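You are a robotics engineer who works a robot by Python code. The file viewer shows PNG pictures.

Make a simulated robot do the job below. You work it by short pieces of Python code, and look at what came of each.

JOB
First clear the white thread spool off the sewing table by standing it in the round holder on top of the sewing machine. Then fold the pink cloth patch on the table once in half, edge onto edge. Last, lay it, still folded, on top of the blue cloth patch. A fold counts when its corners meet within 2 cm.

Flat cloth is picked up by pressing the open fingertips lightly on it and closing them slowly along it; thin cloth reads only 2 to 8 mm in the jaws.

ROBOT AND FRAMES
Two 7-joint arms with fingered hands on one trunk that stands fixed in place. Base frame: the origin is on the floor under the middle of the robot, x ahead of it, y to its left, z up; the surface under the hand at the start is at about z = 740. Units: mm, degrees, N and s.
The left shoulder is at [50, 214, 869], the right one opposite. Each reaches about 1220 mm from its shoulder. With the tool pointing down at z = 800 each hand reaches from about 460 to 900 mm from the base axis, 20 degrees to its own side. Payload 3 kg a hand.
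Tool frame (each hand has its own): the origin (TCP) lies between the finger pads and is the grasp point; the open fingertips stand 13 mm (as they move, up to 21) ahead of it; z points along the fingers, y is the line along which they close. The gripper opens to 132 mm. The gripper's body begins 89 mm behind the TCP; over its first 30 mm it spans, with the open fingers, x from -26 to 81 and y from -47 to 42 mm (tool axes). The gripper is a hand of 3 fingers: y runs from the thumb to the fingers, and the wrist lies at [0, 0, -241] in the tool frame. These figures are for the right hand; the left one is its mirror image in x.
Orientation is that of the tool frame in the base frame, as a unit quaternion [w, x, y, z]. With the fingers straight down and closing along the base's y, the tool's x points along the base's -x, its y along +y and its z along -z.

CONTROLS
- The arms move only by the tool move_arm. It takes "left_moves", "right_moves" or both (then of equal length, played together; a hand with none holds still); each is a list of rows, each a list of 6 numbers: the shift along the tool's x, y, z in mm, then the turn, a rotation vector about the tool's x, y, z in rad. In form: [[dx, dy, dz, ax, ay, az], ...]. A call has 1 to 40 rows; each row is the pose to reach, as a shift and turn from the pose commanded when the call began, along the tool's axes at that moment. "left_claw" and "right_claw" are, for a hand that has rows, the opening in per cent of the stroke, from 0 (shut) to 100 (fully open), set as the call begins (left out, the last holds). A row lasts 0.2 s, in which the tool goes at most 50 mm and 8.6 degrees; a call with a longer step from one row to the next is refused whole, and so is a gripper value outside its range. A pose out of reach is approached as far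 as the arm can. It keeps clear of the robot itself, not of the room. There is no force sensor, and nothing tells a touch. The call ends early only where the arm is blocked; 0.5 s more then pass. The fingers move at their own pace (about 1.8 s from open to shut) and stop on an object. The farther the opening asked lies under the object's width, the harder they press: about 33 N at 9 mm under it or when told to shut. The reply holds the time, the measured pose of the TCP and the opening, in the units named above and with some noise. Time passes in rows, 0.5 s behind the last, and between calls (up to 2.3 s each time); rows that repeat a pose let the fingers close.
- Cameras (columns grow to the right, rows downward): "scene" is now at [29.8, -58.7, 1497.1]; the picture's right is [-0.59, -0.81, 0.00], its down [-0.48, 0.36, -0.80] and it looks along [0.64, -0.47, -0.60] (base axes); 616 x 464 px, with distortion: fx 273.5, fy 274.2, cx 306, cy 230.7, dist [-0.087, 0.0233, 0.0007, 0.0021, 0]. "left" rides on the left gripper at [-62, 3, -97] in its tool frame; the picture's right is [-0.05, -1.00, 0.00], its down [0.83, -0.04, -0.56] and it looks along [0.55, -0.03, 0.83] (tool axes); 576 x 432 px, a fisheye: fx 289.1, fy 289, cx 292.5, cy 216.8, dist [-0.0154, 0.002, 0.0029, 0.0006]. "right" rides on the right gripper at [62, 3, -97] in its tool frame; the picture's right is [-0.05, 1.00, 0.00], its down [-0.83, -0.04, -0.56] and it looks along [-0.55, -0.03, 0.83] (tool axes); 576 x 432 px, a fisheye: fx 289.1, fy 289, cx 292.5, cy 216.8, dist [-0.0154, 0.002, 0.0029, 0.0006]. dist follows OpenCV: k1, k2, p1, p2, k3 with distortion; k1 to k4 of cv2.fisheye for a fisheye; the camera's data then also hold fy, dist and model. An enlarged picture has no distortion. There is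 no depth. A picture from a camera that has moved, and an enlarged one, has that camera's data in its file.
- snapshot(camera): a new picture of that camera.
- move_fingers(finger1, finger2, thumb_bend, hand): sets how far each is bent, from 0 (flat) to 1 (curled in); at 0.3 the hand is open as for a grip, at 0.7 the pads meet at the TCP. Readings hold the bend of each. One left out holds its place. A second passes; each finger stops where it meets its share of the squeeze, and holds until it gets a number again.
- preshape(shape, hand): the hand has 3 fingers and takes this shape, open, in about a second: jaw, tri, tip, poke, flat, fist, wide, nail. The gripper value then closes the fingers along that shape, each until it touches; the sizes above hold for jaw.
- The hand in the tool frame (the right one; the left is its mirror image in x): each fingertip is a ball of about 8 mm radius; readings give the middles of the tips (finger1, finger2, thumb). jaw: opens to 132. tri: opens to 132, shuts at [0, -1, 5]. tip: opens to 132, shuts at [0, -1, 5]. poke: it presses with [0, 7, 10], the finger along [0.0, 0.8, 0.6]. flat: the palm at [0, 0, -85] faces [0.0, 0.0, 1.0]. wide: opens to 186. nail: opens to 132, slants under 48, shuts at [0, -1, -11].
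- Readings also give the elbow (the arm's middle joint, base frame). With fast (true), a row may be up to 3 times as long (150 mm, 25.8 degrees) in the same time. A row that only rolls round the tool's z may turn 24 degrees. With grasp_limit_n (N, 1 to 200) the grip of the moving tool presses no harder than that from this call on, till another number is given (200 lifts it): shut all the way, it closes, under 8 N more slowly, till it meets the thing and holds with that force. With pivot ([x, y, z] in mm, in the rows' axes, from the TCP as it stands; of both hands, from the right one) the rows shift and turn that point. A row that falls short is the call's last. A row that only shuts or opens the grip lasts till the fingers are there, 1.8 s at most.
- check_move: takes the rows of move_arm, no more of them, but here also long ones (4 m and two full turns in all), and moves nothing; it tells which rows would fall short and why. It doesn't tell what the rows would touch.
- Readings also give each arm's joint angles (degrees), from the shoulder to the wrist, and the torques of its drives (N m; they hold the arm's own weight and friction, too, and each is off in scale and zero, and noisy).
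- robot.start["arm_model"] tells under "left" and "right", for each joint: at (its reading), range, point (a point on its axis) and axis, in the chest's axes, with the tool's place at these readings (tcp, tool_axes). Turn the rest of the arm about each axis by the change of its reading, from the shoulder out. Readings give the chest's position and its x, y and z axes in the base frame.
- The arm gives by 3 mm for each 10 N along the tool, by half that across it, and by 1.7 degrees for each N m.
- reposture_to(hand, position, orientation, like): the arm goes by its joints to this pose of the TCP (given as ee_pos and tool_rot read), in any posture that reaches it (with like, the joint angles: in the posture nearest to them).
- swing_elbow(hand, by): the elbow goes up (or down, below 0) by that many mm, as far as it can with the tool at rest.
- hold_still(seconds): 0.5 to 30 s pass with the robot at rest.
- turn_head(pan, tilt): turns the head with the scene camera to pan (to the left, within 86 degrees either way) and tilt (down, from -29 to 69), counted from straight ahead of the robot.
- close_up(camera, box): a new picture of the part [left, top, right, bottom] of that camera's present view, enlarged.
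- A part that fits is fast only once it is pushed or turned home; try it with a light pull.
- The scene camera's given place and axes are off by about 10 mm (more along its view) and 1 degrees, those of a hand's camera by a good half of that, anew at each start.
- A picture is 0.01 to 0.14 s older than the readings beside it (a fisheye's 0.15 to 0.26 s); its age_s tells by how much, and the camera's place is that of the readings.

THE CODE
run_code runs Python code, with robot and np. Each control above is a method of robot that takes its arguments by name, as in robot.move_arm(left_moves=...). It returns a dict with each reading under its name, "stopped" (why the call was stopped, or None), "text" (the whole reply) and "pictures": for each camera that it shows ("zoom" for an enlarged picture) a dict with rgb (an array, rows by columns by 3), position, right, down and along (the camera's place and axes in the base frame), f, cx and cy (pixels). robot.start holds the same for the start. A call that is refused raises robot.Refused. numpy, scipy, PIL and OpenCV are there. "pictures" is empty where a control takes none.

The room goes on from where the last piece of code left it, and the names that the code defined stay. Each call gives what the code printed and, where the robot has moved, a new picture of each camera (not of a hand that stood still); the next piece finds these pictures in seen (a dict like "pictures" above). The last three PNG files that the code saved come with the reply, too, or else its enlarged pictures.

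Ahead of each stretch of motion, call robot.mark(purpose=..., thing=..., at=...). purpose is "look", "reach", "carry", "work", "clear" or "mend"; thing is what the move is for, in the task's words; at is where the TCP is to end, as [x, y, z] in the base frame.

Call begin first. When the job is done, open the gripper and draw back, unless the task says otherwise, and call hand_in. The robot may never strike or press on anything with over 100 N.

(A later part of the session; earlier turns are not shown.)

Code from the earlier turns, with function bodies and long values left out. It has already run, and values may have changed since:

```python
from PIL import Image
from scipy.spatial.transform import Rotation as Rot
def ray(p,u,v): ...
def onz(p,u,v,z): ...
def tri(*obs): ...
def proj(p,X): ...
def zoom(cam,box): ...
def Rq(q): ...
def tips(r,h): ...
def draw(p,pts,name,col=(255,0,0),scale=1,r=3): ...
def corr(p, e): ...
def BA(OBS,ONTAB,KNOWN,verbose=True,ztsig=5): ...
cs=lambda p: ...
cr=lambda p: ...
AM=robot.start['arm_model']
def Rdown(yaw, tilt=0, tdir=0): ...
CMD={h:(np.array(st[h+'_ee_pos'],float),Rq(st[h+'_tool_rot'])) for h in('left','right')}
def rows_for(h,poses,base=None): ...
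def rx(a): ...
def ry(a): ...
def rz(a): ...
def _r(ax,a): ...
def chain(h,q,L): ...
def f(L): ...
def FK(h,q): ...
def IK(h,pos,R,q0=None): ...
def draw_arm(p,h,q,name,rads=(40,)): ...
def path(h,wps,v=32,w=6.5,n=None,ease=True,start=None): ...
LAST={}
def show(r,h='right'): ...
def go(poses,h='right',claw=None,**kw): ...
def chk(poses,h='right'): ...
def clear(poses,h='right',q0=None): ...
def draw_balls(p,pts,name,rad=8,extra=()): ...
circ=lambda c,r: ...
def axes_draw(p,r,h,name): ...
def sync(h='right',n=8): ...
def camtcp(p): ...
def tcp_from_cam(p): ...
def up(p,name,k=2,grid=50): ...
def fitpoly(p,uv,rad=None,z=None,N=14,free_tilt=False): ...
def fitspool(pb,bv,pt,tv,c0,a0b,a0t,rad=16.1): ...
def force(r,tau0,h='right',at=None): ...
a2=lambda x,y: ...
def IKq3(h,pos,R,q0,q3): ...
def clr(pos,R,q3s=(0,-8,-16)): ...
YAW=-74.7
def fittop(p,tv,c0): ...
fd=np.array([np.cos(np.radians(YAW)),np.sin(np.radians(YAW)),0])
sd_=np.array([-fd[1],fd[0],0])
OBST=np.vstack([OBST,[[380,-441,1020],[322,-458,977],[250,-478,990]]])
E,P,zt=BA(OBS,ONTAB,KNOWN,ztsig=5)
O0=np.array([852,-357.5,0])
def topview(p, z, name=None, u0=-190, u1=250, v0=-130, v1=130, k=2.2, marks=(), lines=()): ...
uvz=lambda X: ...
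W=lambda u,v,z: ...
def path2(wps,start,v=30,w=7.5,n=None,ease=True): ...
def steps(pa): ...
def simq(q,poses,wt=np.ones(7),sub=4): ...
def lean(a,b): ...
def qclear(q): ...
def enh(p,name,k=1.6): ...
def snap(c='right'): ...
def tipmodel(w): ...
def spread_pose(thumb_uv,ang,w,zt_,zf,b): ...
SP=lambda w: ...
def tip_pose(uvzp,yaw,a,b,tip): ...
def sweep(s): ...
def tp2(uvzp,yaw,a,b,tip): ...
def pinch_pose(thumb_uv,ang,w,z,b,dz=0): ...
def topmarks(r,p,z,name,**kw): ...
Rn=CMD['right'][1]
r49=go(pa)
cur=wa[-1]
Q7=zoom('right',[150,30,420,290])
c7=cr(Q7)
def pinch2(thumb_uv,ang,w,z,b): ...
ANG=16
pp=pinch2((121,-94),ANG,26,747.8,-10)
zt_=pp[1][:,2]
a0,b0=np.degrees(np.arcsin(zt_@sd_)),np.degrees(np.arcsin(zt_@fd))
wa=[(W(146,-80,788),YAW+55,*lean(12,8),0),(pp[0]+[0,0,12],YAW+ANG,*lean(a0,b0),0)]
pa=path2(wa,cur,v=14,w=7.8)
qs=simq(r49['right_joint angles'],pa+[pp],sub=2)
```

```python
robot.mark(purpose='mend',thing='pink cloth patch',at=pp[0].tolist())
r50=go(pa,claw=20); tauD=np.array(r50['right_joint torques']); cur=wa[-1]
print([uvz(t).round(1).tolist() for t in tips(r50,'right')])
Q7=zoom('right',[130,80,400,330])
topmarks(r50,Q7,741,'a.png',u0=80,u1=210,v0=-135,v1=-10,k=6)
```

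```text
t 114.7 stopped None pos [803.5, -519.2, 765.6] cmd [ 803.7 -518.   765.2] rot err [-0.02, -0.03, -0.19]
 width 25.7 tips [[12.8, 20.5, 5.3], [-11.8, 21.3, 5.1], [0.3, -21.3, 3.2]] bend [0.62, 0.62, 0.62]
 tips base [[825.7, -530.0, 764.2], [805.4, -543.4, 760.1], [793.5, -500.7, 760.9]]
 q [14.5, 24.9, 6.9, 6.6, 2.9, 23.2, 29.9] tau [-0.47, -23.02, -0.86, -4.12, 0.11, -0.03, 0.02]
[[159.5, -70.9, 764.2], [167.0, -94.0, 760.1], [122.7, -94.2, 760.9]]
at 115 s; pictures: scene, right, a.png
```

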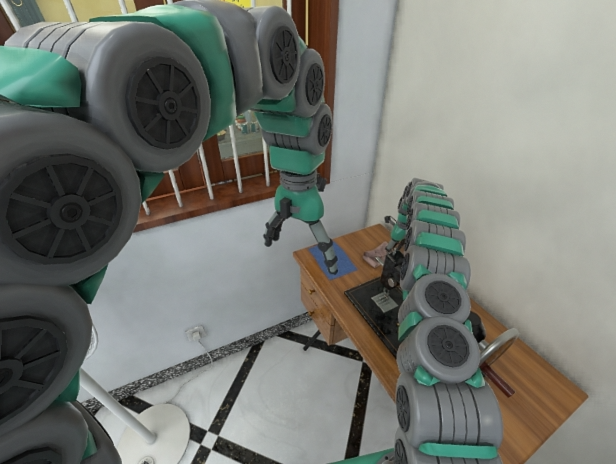

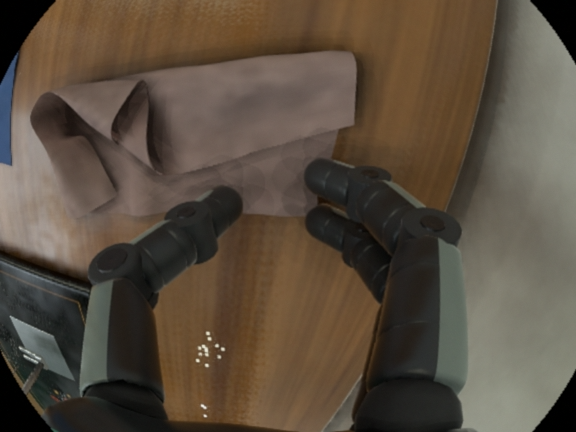

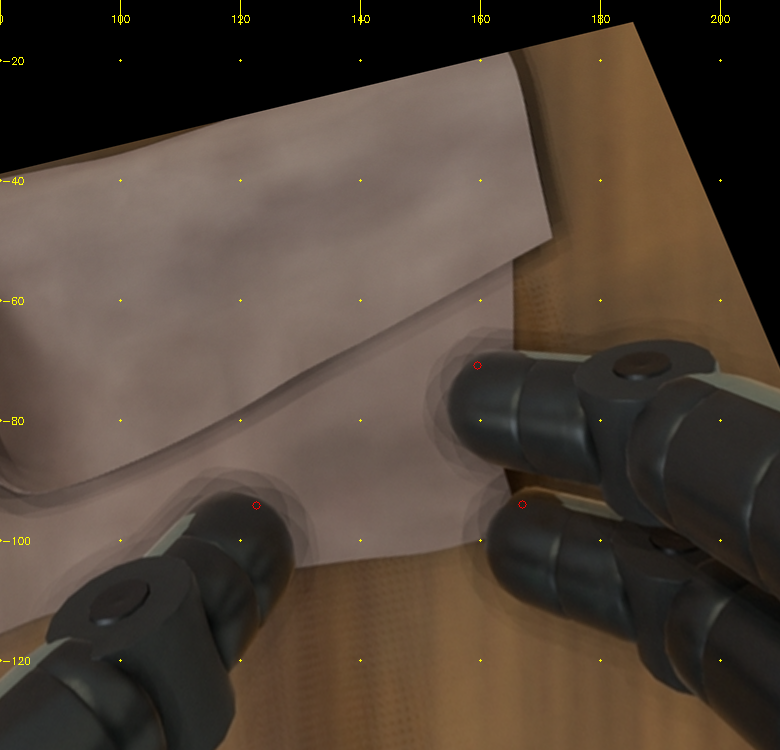

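```python
pp=pinch2((114.5,-92),ANG,26,747.6,-10)
r51=go([(pp[0]+W(du,0,dz)-O0,pp[1]) for du,dz in ((2.5,9),(0,5),(0,2),(0,0))])
F_=force(r51,tauD,at=[0,0,12])[0]; print('force',F_,[uvz(t).round(1).tolist() for t in tips(r51,'right')])
Q7=zoom('right',[130,80,400,330]); topmarks(r51,Q7,741,'a.png',u0=80,u1=210,v0=-135,v1=-10,k=5)
if 2.5<F_[2]<11:
    p0,R0p=CMD['right']
    r52=go([(p0+[0,0,dz],R0p@rx(a)) for dz,a in ((0,0),(0.1,-0.3),(0.2,-0.8),(0.3,-1.4),(0.5,-2),(0.8,-2.5),(1.0,-2.5))],claw=0,grasp_limit_n=25)
    print('force',force(r52,tauD,at=[0,0,12])[0],[uvz(t).round(1).tolist() for t in tips(r52,'right')])
    Q7=zoom('right',[130,80,400,330]); Image.fromarray(Q7['rgb']).save('b.png')
```

```text
t 115.7 stopped None pos [804.1, -510.5, 756.5] cmd [ 803.9 -511.2  753. ] rot err [0.01, 0.0, 0.3]
 width 26.2 tips [[12.8, 20.5, 5.3], [-11.8, 21.3, 5.1], [0.3, -21.3, 3.2]] bend [0.62, 0.62, 0.62]
 tips base [[826.3, -521.3, 755.0], [806.0, -534.7, 751.0], [794.1, -492.0, 751.8]]
 q [14.2, 24.9, 6.8, 7.0, 3.0, 22.7, 30.2] tau [0.56, -10.0, 0.41, 6.12, -0.38, -1.04, -0.08]
force [-2.4  2.   7.7] [[151.2, -68.0, 755.0], [158.8, -91.1, 751.0], [114.5, -91.4, 751.8]]
t 118.1 stopped None pos [804.2, -510.6, 756.8] cmd [ 803.9 -511.2  754. ] rot err [-0.27, 0.13, 0.3]
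 width 0.0 tips [[12.4, -2.6, 3.4], [-11.9, 3.9, 5.3], [0.0, -3.8, 4.3]] bend [0.74, 0.71, 0.7]
 tips base [[814.0, -502.0, 755.3], [797.3, -520.2, 750.1], [803.2, -507.4, 752.1]]
 q [13.9, 24.2, 6.6, 8.3, 0.8, 20.9, 31.8] tau [-1.23, -12.98, -1.16, 4.27, 0.37, 1.84, -0.06]
force [ 0.2 -1.2  4.3] [[129.4, -74.8, 755.3], [142.5, -95.7, 750.1], [131.7, -86.7, 752.1]]
at 118 s; pictures: scene, right, a.png, b.png
```

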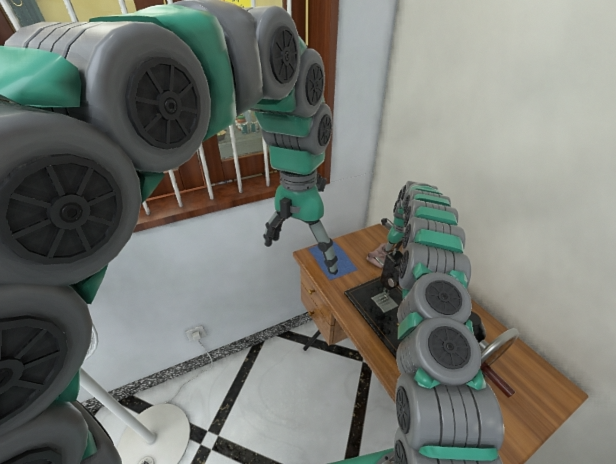

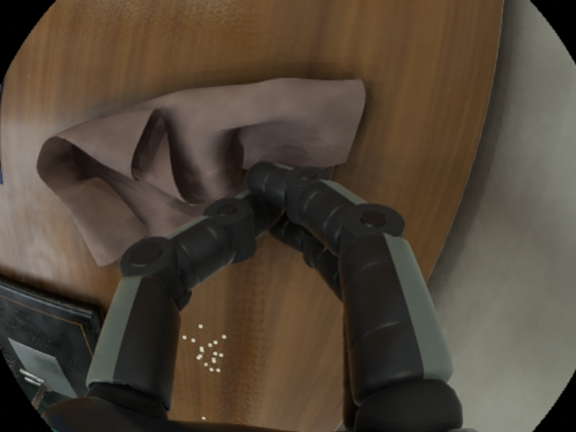

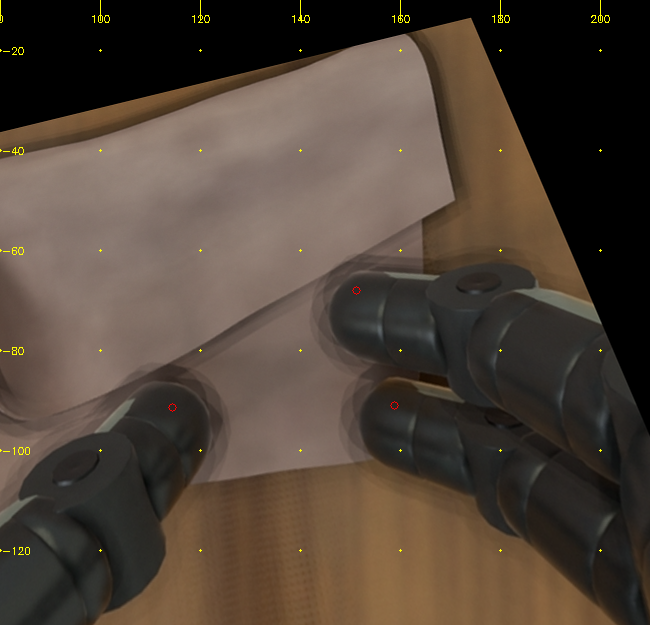

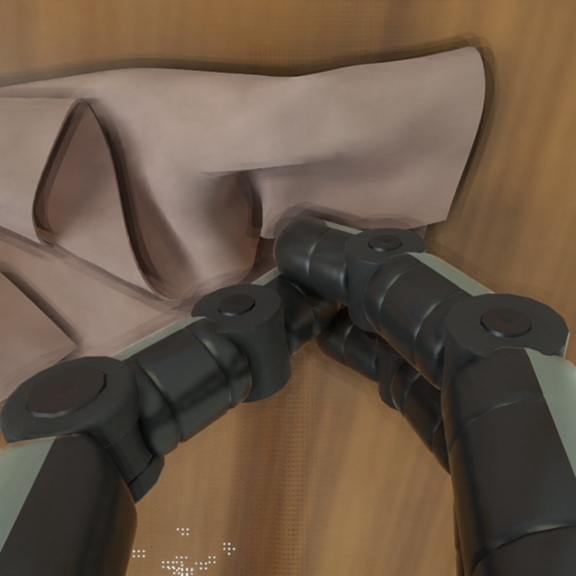

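```python
def leanof(R): z=R[:,2]; a,b=z@sd_,z@fd; t=np.degrees(np.arccos(-z[2])); n=np.hypot(a,b); return t*a/n,t*b/n
def curof(yaw):
    a,b=leanof(CMD['right'][1]); R=Rdown(yaw,*lean(a,b)); dy=np.degrees(Rot.from_matrix(R.T@CMD['right'][1]).as_rotvec()[2])
    return (CMD['right'][0],yaw-dy,*lean(a,b),0)
cur=curof(YAW+16); print(cur,leanof(CMD['right'][1]))
wa=[(W(134,-80,775),YAW+16,*lean(11,5),0),(W(126,-66,810),YAW+16,*lean(11,7),0)]
pa=path2(wa,cur,v=12,w=5); print(steps(pa))
robot.mark(purpose='mend',thing='pink cloth patch',at=wa[-1][0].tolist())
r53=go(pa); cur=wa[-1]
Q7=zoom('right',[90,50,400,330]); Q6=zoom('scene',[352,215,412,274])
```

```text
(array([ 803.9, -511.2,  754. ]), np.float64(-59.29429870492526), 12.065123380607254, -3.117435052724204, 0) (np.float64(11.447146747629748), np.float64(3.8118281083366643))
(np.float64(9.519763830612574), np.float64(0.5813065514195316))
t 120.4 stopped None pos [822.2, -496.0, 811.0] cmd [ 821.6 -496.4  810. ] rot err [0.26, 0.13, 0.12]
 width 0.0 tips [[11.8, -4.4, 2.7], [-11.9, 3.9, 5.3], [0.2, -3.3, 4.6]] bend [0.75, 0.71, 0.7]
 tips base [[830.4, -486.2, 809.4], [815.3, -505.9, 804.7], [821.7, -493.4, 806.0]]
 q [12.9, 23.3, 5.3, 7.5, -2.2, 22.4, 36.0] tau [-0.52, -23.86, -0.63, -4.33, -0.05, -0.26, 0.02]
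at 121 s; pictures: scene, right, 251_zoom.png, 252_zoom.png
```

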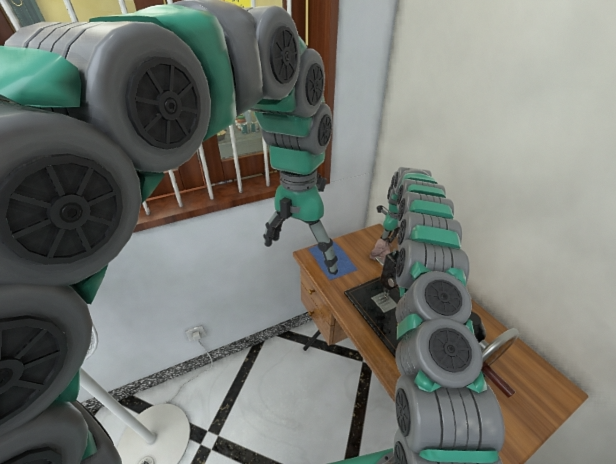

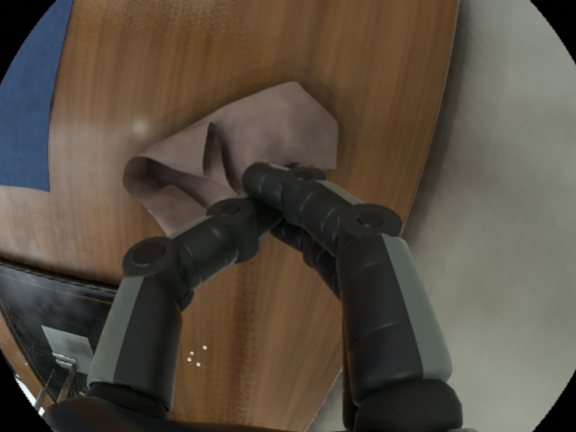

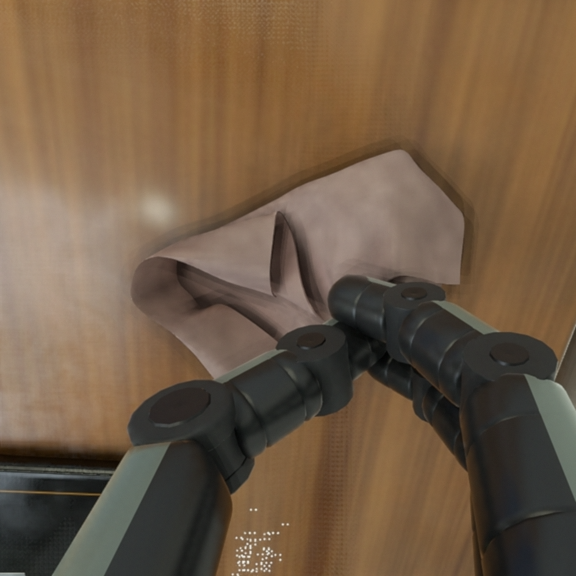

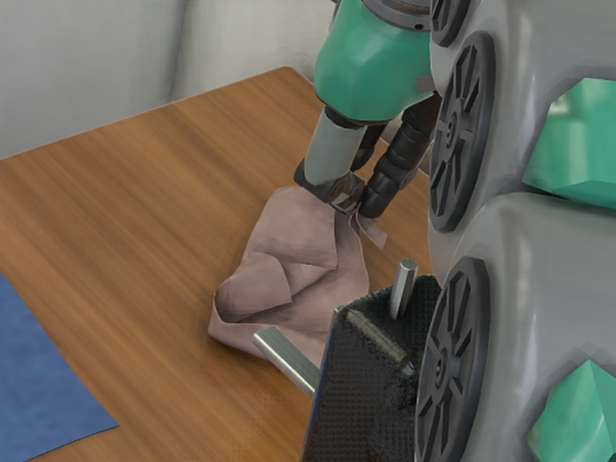

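```python
Q5=zoom('right',[195,115,345,235]); Q6=zoom('scene',[370,230,398,256]); enh(Q5,'a.png'); enh(Q6,'b.png')
```

```text
at 121 s; pictures: a.png, b.png
```

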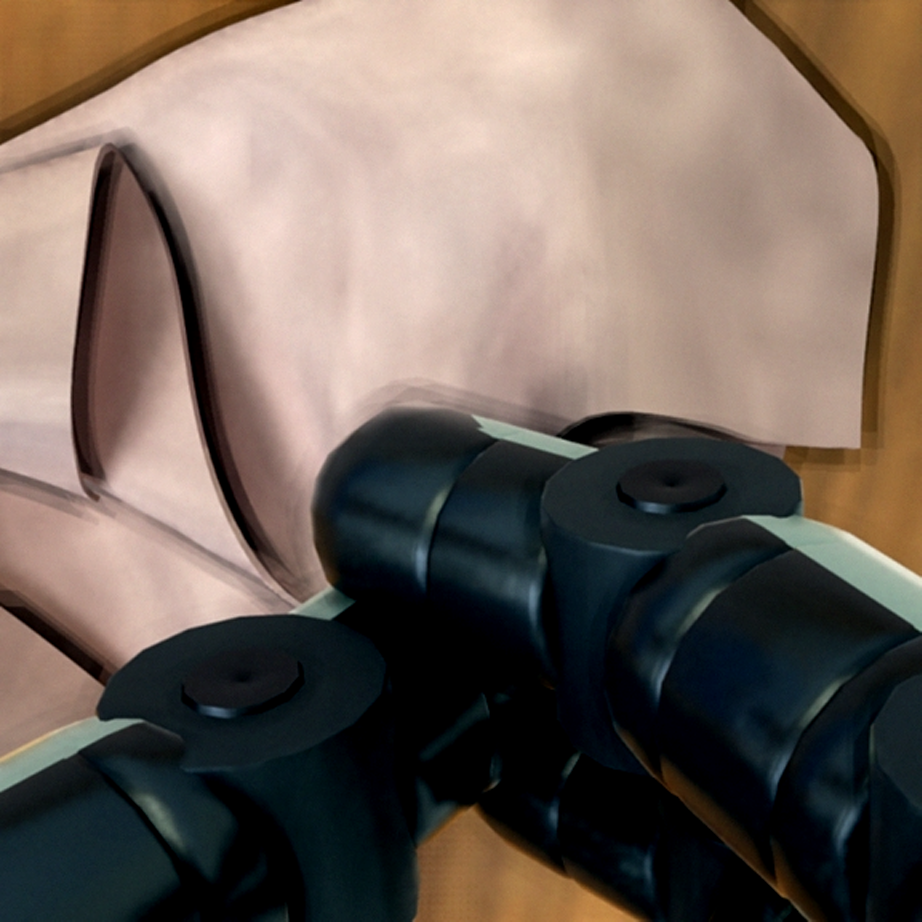

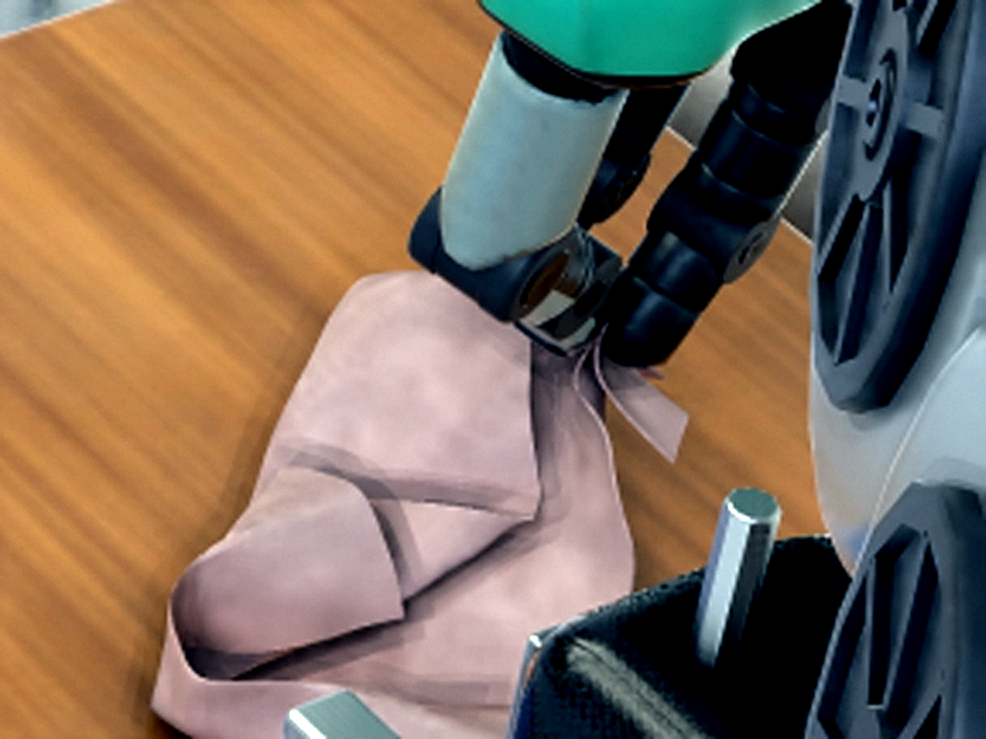

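```python
wa=[(W(124,-58,845),YAW+16,*lean(8,11),0),(W(124,-54,872),YAW+16,*lean(5,15),0)]
pa=path2(wa,cur,v=13,w=5); print(steps(pa),qclear(simq(r53['right_joint angles'],pa,sub=1)[-1]))
robot.mark(purpose='mend',thing='pink cloth patch',at=wa[-1][0].tolist())
r54=go(pa); cur=wa[-1]
Q7=zoom('right',[120,80,400,330]); Q6=zoom('scene',[358,210,412,268])
```

```text
(np.float64(11.7619425721131), np.float64(2.040104786780883)) q [12.6, 23.5, 1.9, 4.6, -11.6, 26.3, 43.4] mach 205 spool 202 wall 161 left 161
t 122.3 stopped None pos [832.8, -492.1, 870.1] cmd [ 832.6 -491.4  872. ] rot err [0.19, 0.05, 0.2]
 width 0.0 tips [[11.8, -4.4, 2.7], [-11.9, 3.9, 5.3], [0.2, -3.3, 4.6]] bend [0.75, 0.71, 0.7]
 tips base [[841.1, -482.9, 866.5], [825.4, -502.7, 865.9], [832.0, -490.3, 864.8]]
 q [12.5, 23.4, 2.0, 4.8, -11.4, 26.2, 43.1] tau [-0.07, -22.62, -0.73, -4.79, -0.42, -0.17, -0.01]
at 123 s; pictures: scene, right, 257_zoom.png, 258_zoom.png
```

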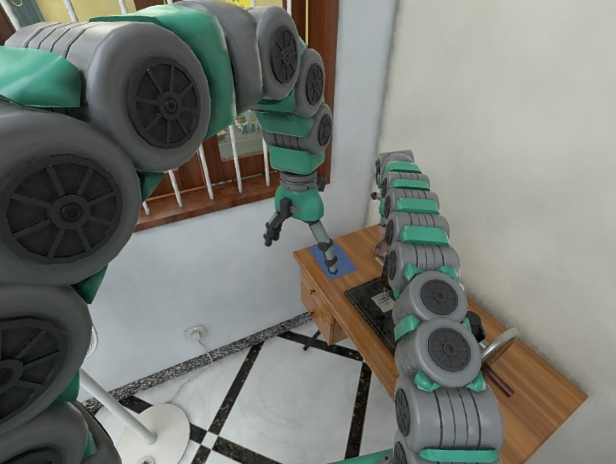

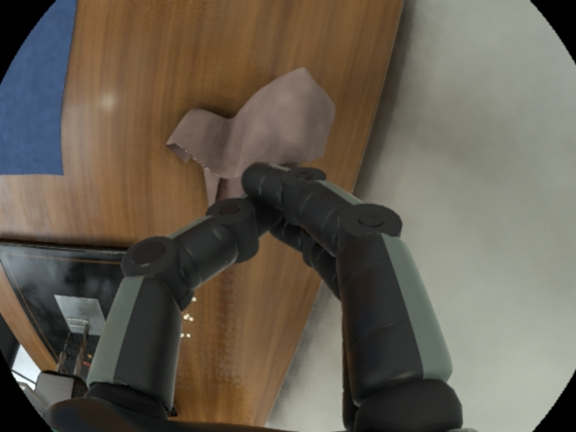

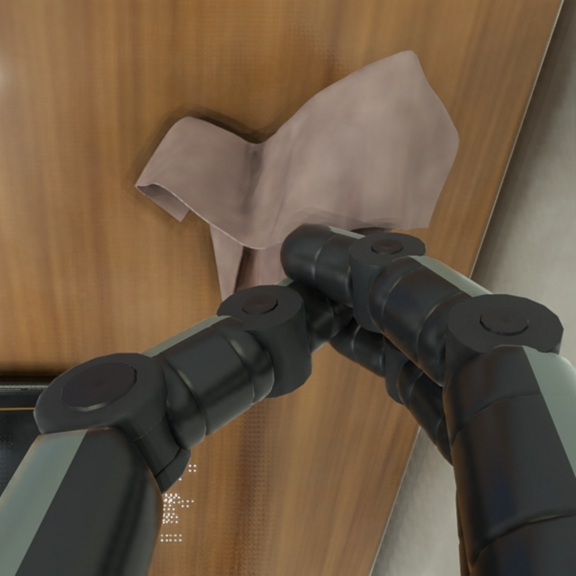

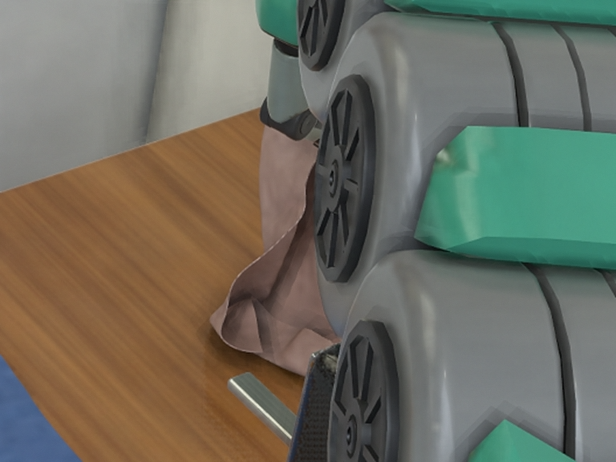

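```python
import inspect
ps=snap('scene'); pr_=snap('right')
Image.fromarray(ps['rgb']).resize((1232,928),Image.BICUBIC).save('a.png')
enh(pr_,'b.png',1.8)
z=zoom('scene',[335,195,415,275]); Image.fromarray(z['rgb']).save('c.png'); print(z['rgb'].shape)
print(LAST['r']['text'])
```

```text
(462, 616, 3)
clock: 122.3
left_ee_pos: [428.8, -76.5, 1146.1]
left_tool_rot: [0.001, 0.393, 0.92, -0.001]
left_grip_width: 131.8
left_shape: jaw
left_bend: [0.3, 0.3, 0.3]
left_fingertips: [[-12.2, 74.1, 5.0], [11.2, 74.1, 4.9], [-0.5, -74.8, 3.9]]
left_joint angles: [-35.6, 4.1, -1.1, 18.1, 2.1, 31.8, 80.0]
left_joint torques: [-0.06, -15.13, -0.08, -4.01, 0.01, 0.0, -0.01]
left_elbow: [229.7, 67.8, 1471.6]
right_ee_pos: [832.8, -492.1, 870.1]
right_tool_rot: [0.129, 0.954, 0.269, 0.043]
right_grip_width: 0.0
right_shape: jaw
right_bend: [0.75, 0.71, 0.7]
right_fingertips: [[11.8, -4.4, 2.7], [-11.9, 3.9, 5.3], [0.2, -3.3, 4.6]]
right_joint angles: [12.5, 23.4, 2.0, 4.8, -11.4, 26.2, 43.1]
right_joint torques: [-0.07, -22.62, -0.73, -4.79, -0.42, -0.17, -0.01]
right_elbow: [552.2, -349.6, 1194.2]
right joints allow a turn about the tool's z of: [140.0, -220.0]
chest position: [-0.3, 0.1, 953.8]
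chest axes: [[1.0, 0.0, 0.0], [0.0, 1.0, 0.0], [0.0, 0.0, 1.0]]
head pan, tilt: [-9.9, 36.8]
at 124 s; pictures: a.png, b.png, c.png
```

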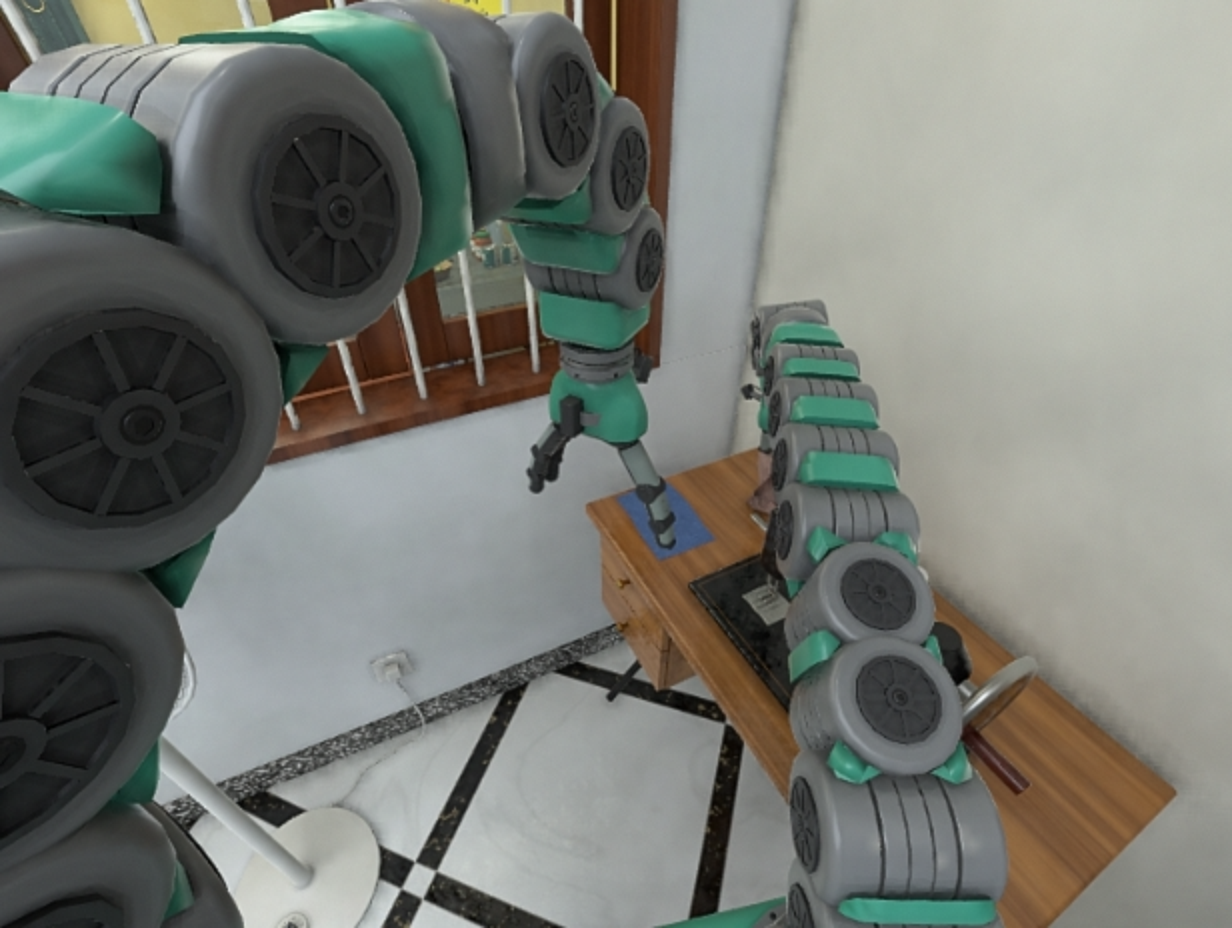

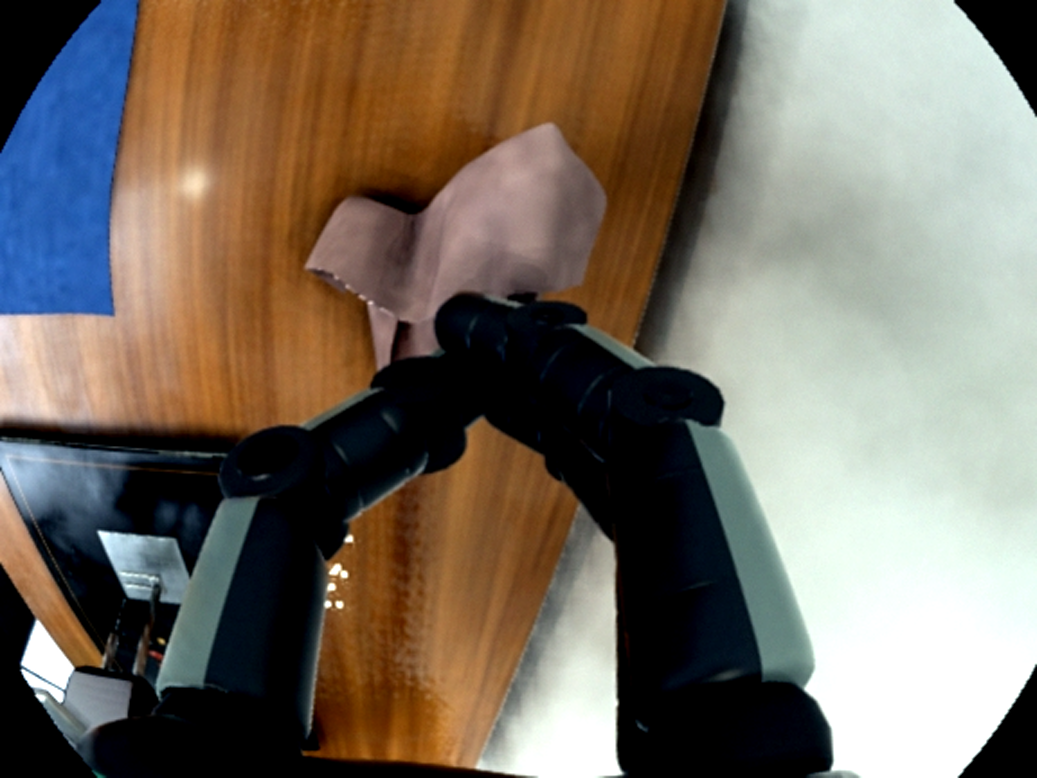

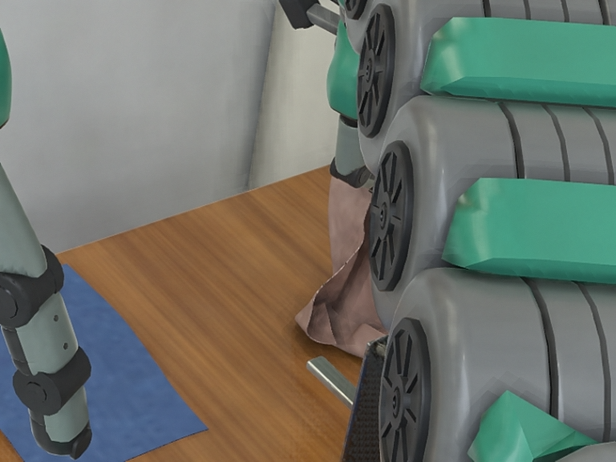

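```python
pl=snap('left'); Image.fromarray(pl['rgb']).resize((1152,864),Image.BICUBIC).save('a.png')
z=zoom('right',[150,50,370,215]); enh(z,'b.png',1.8)
z2=zoom('scene',[365,215,405,265]); enh(z2,'c.png',2)
print(proj(pl,[W(124,-54,860),W(70,-70,745)]))
```

```text
[[ 310.3 -234.7]
 [ 299.  -169.9]]
at 124 s; pictures: a.png, b.png, c.png
```

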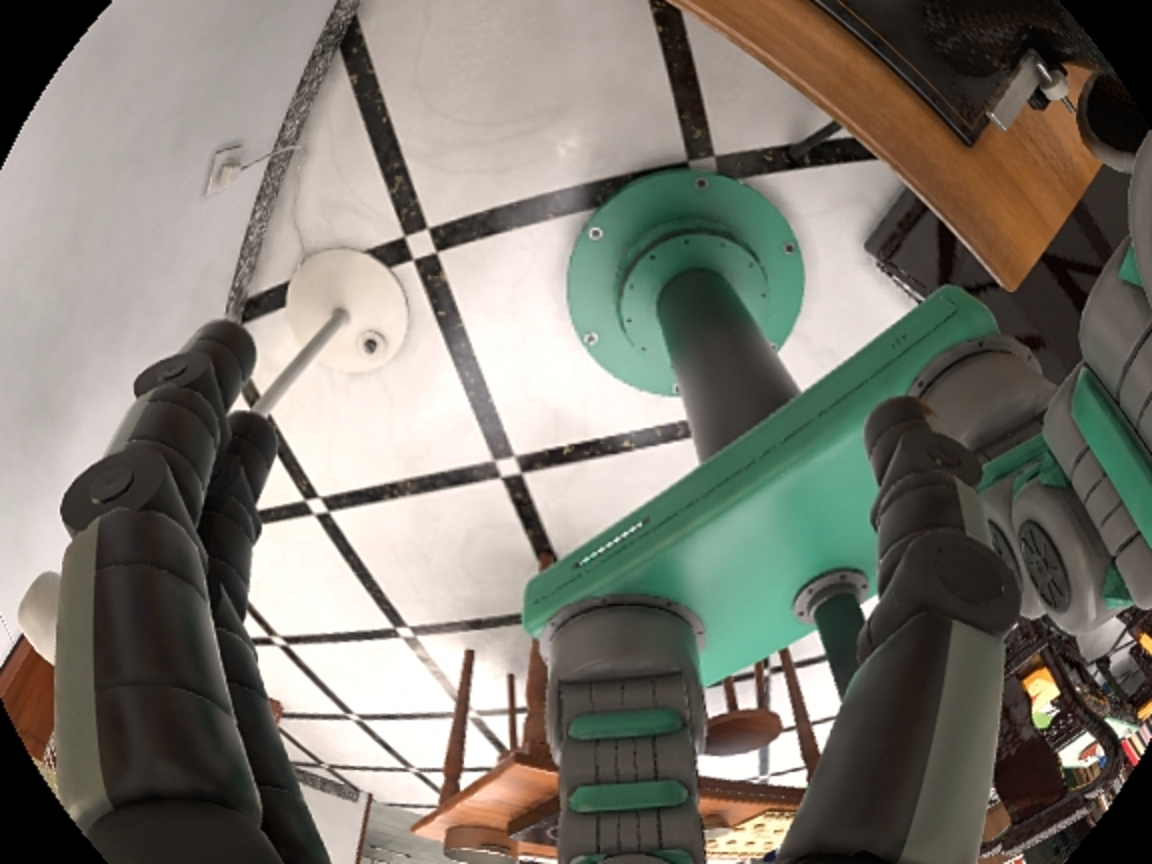

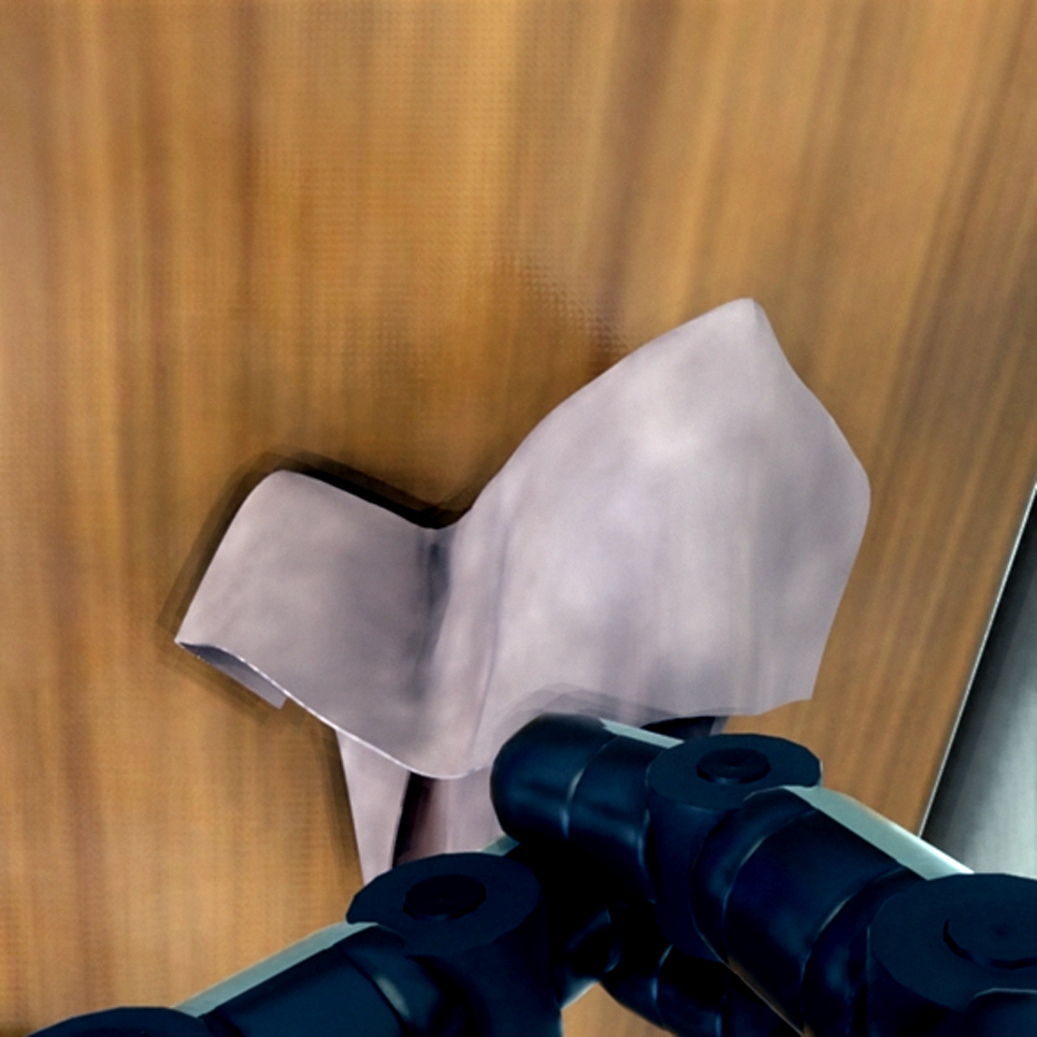

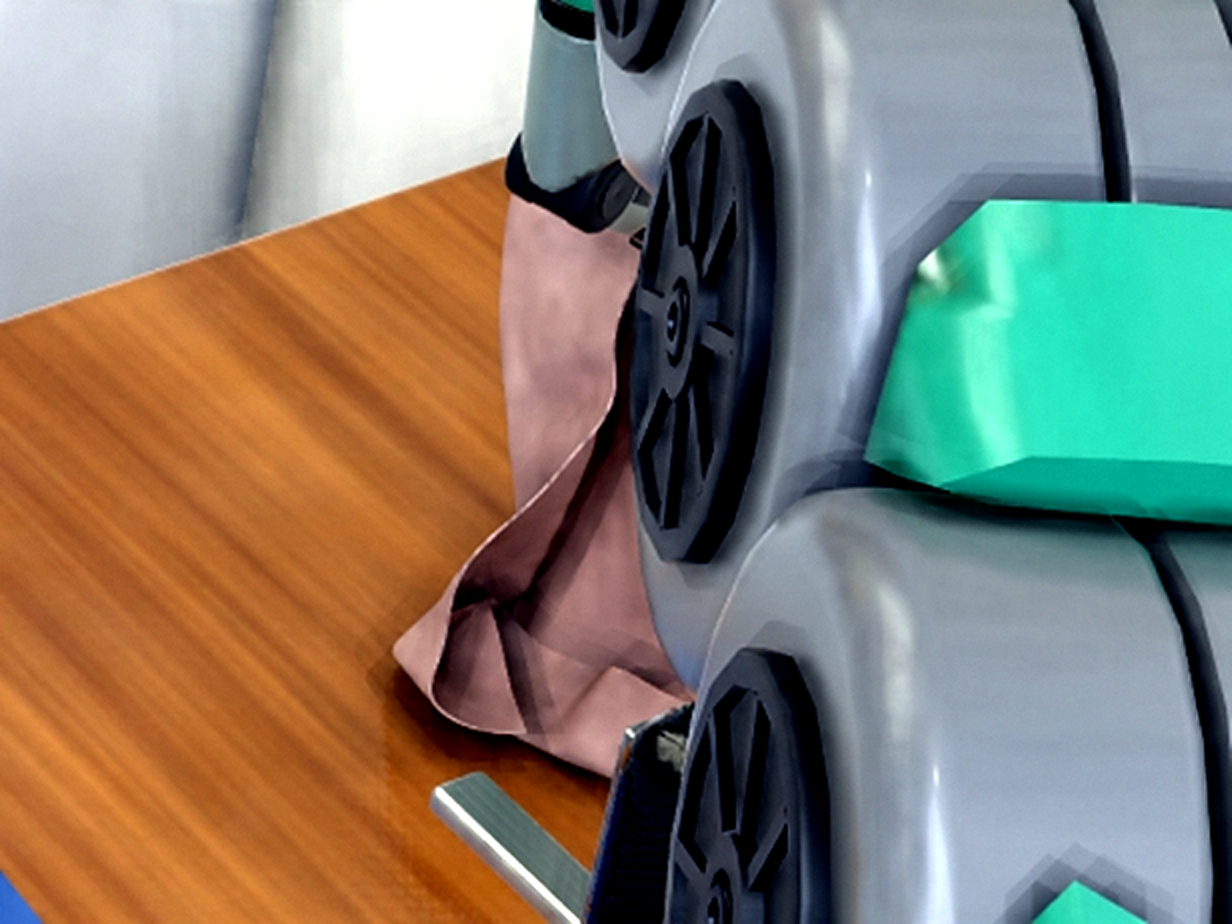

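```python
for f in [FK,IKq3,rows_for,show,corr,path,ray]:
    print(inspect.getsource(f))
print(AM['left']); print(AM['right']['range']); print(CMD.keys(), E)
print(uvz(np.array([0,0,0])), [np.round(uvz(o)) for o in OBST[::max(1,len(OBST)//25)]], len(OBST))
print(onz(cs(ps),152,442,30))
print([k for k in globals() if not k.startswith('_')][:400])
```

```text
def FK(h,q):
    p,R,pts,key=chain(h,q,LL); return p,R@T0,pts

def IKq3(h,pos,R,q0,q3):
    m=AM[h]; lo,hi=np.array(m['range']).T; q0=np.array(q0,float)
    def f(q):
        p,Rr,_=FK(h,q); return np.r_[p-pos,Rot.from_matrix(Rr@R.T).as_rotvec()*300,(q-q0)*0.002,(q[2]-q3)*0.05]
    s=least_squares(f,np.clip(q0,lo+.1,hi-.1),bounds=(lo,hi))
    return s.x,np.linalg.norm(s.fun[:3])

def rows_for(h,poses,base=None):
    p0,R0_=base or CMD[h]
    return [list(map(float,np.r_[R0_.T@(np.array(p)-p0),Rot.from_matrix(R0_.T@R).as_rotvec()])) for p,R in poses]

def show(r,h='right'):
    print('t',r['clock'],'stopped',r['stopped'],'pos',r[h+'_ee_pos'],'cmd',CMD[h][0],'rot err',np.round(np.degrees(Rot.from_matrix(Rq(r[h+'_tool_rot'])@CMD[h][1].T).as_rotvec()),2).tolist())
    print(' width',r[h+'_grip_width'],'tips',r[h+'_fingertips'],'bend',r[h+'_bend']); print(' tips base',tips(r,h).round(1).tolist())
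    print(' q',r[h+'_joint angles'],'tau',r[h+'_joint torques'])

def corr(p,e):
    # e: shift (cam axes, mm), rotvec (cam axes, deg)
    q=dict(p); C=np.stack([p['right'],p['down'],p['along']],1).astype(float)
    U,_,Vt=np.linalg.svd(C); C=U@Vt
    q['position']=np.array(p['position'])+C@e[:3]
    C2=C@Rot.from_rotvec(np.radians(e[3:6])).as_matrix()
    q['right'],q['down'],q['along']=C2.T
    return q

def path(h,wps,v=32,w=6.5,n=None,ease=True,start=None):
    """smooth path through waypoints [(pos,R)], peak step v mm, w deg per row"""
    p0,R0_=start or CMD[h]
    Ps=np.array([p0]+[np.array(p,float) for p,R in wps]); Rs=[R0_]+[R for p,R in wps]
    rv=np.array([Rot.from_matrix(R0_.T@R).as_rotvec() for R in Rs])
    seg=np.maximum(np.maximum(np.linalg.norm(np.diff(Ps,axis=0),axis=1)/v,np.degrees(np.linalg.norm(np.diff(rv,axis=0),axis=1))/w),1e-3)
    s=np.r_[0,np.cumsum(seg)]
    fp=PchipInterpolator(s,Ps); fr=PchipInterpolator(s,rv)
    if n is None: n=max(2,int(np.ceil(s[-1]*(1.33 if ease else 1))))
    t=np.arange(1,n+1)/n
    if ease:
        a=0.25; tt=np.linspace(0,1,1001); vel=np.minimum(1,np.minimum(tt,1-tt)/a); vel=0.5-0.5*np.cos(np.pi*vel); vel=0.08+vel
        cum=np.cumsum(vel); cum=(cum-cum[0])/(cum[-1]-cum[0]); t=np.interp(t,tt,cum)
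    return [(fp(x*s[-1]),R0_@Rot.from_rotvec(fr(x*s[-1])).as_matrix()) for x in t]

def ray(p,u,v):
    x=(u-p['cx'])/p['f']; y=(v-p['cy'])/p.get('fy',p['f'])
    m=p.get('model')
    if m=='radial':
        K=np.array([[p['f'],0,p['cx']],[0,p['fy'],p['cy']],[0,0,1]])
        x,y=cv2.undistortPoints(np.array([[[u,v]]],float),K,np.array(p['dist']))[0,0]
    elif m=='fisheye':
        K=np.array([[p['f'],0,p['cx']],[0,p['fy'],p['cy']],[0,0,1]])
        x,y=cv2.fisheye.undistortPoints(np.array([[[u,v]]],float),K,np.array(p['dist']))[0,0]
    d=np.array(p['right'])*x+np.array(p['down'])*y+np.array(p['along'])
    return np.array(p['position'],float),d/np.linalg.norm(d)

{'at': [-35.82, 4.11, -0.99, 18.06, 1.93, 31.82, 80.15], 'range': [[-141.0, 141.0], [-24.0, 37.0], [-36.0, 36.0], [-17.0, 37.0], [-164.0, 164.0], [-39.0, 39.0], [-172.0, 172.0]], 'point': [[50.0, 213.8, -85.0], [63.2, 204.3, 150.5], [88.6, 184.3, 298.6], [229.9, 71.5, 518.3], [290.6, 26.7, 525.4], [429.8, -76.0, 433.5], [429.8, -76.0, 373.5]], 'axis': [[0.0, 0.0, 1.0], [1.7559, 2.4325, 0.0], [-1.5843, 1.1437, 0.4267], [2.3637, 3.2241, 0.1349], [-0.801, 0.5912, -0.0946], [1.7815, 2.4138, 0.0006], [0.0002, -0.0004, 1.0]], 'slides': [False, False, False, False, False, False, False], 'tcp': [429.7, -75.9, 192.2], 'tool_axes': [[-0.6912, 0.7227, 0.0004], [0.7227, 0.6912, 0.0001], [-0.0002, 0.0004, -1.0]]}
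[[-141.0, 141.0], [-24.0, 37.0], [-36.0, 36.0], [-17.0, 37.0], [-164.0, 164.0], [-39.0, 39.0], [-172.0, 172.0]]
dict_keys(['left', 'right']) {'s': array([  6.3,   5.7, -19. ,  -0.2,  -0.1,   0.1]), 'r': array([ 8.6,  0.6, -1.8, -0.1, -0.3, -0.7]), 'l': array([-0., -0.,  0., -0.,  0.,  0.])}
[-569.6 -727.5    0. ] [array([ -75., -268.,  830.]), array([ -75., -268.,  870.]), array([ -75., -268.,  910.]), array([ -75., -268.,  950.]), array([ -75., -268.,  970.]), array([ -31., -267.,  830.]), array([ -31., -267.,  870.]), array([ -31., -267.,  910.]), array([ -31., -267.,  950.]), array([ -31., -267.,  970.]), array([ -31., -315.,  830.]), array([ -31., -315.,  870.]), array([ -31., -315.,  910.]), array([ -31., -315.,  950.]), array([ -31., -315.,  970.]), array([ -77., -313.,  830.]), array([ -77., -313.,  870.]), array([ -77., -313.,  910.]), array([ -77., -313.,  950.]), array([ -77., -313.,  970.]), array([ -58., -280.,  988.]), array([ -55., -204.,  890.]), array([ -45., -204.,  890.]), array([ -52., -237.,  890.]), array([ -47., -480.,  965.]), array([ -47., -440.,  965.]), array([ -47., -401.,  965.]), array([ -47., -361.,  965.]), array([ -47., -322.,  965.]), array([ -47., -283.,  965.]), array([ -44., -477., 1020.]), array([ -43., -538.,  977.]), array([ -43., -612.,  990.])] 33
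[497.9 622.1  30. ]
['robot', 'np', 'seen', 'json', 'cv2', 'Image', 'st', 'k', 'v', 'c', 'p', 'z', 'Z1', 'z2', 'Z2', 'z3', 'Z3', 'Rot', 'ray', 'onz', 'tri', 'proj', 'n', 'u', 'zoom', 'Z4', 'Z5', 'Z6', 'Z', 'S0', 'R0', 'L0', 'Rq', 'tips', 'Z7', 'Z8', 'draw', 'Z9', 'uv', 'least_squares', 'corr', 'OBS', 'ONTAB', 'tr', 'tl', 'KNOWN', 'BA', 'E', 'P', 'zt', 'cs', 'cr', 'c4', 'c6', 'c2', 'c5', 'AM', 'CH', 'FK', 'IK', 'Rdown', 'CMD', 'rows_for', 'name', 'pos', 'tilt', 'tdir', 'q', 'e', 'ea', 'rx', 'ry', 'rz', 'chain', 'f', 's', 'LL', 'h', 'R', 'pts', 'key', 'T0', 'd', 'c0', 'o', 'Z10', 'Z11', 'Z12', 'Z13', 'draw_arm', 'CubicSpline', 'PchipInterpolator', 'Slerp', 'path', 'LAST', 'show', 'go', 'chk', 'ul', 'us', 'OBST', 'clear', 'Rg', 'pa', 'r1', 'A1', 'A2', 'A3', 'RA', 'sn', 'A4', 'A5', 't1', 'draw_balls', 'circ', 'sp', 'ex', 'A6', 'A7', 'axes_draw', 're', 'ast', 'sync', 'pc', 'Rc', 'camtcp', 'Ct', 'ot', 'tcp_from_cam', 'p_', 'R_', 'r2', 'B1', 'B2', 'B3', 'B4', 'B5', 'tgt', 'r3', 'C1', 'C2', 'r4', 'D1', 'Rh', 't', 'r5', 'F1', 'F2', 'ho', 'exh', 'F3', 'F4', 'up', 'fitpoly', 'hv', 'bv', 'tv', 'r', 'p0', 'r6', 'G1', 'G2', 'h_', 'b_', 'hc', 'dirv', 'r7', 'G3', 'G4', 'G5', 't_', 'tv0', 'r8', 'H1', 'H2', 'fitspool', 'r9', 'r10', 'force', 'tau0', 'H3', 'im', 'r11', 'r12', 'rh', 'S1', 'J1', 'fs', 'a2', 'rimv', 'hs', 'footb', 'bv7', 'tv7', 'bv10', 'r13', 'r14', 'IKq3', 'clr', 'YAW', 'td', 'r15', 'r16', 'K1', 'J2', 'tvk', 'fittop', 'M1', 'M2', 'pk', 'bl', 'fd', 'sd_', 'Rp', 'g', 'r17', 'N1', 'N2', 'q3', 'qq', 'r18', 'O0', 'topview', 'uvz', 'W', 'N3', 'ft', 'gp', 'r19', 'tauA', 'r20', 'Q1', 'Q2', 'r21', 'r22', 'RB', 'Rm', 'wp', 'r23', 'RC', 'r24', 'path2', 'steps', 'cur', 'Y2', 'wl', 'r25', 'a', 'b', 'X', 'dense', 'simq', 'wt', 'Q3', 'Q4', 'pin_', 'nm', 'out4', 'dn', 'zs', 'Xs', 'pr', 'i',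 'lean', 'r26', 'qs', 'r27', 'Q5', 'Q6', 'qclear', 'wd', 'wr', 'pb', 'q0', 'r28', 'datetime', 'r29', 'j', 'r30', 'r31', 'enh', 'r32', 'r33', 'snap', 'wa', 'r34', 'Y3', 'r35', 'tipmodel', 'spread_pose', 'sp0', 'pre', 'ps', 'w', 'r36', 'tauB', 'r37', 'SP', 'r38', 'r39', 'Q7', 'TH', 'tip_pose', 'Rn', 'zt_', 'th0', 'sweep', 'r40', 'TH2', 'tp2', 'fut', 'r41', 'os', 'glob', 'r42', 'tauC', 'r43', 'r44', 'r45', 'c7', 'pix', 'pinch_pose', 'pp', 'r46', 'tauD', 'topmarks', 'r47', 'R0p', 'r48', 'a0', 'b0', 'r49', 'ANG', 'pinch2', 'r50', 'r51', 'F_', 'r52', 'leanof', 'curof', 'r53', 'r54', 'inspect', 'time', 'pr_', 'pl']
at 124 s; pictures: none, as the robot has not moved
```

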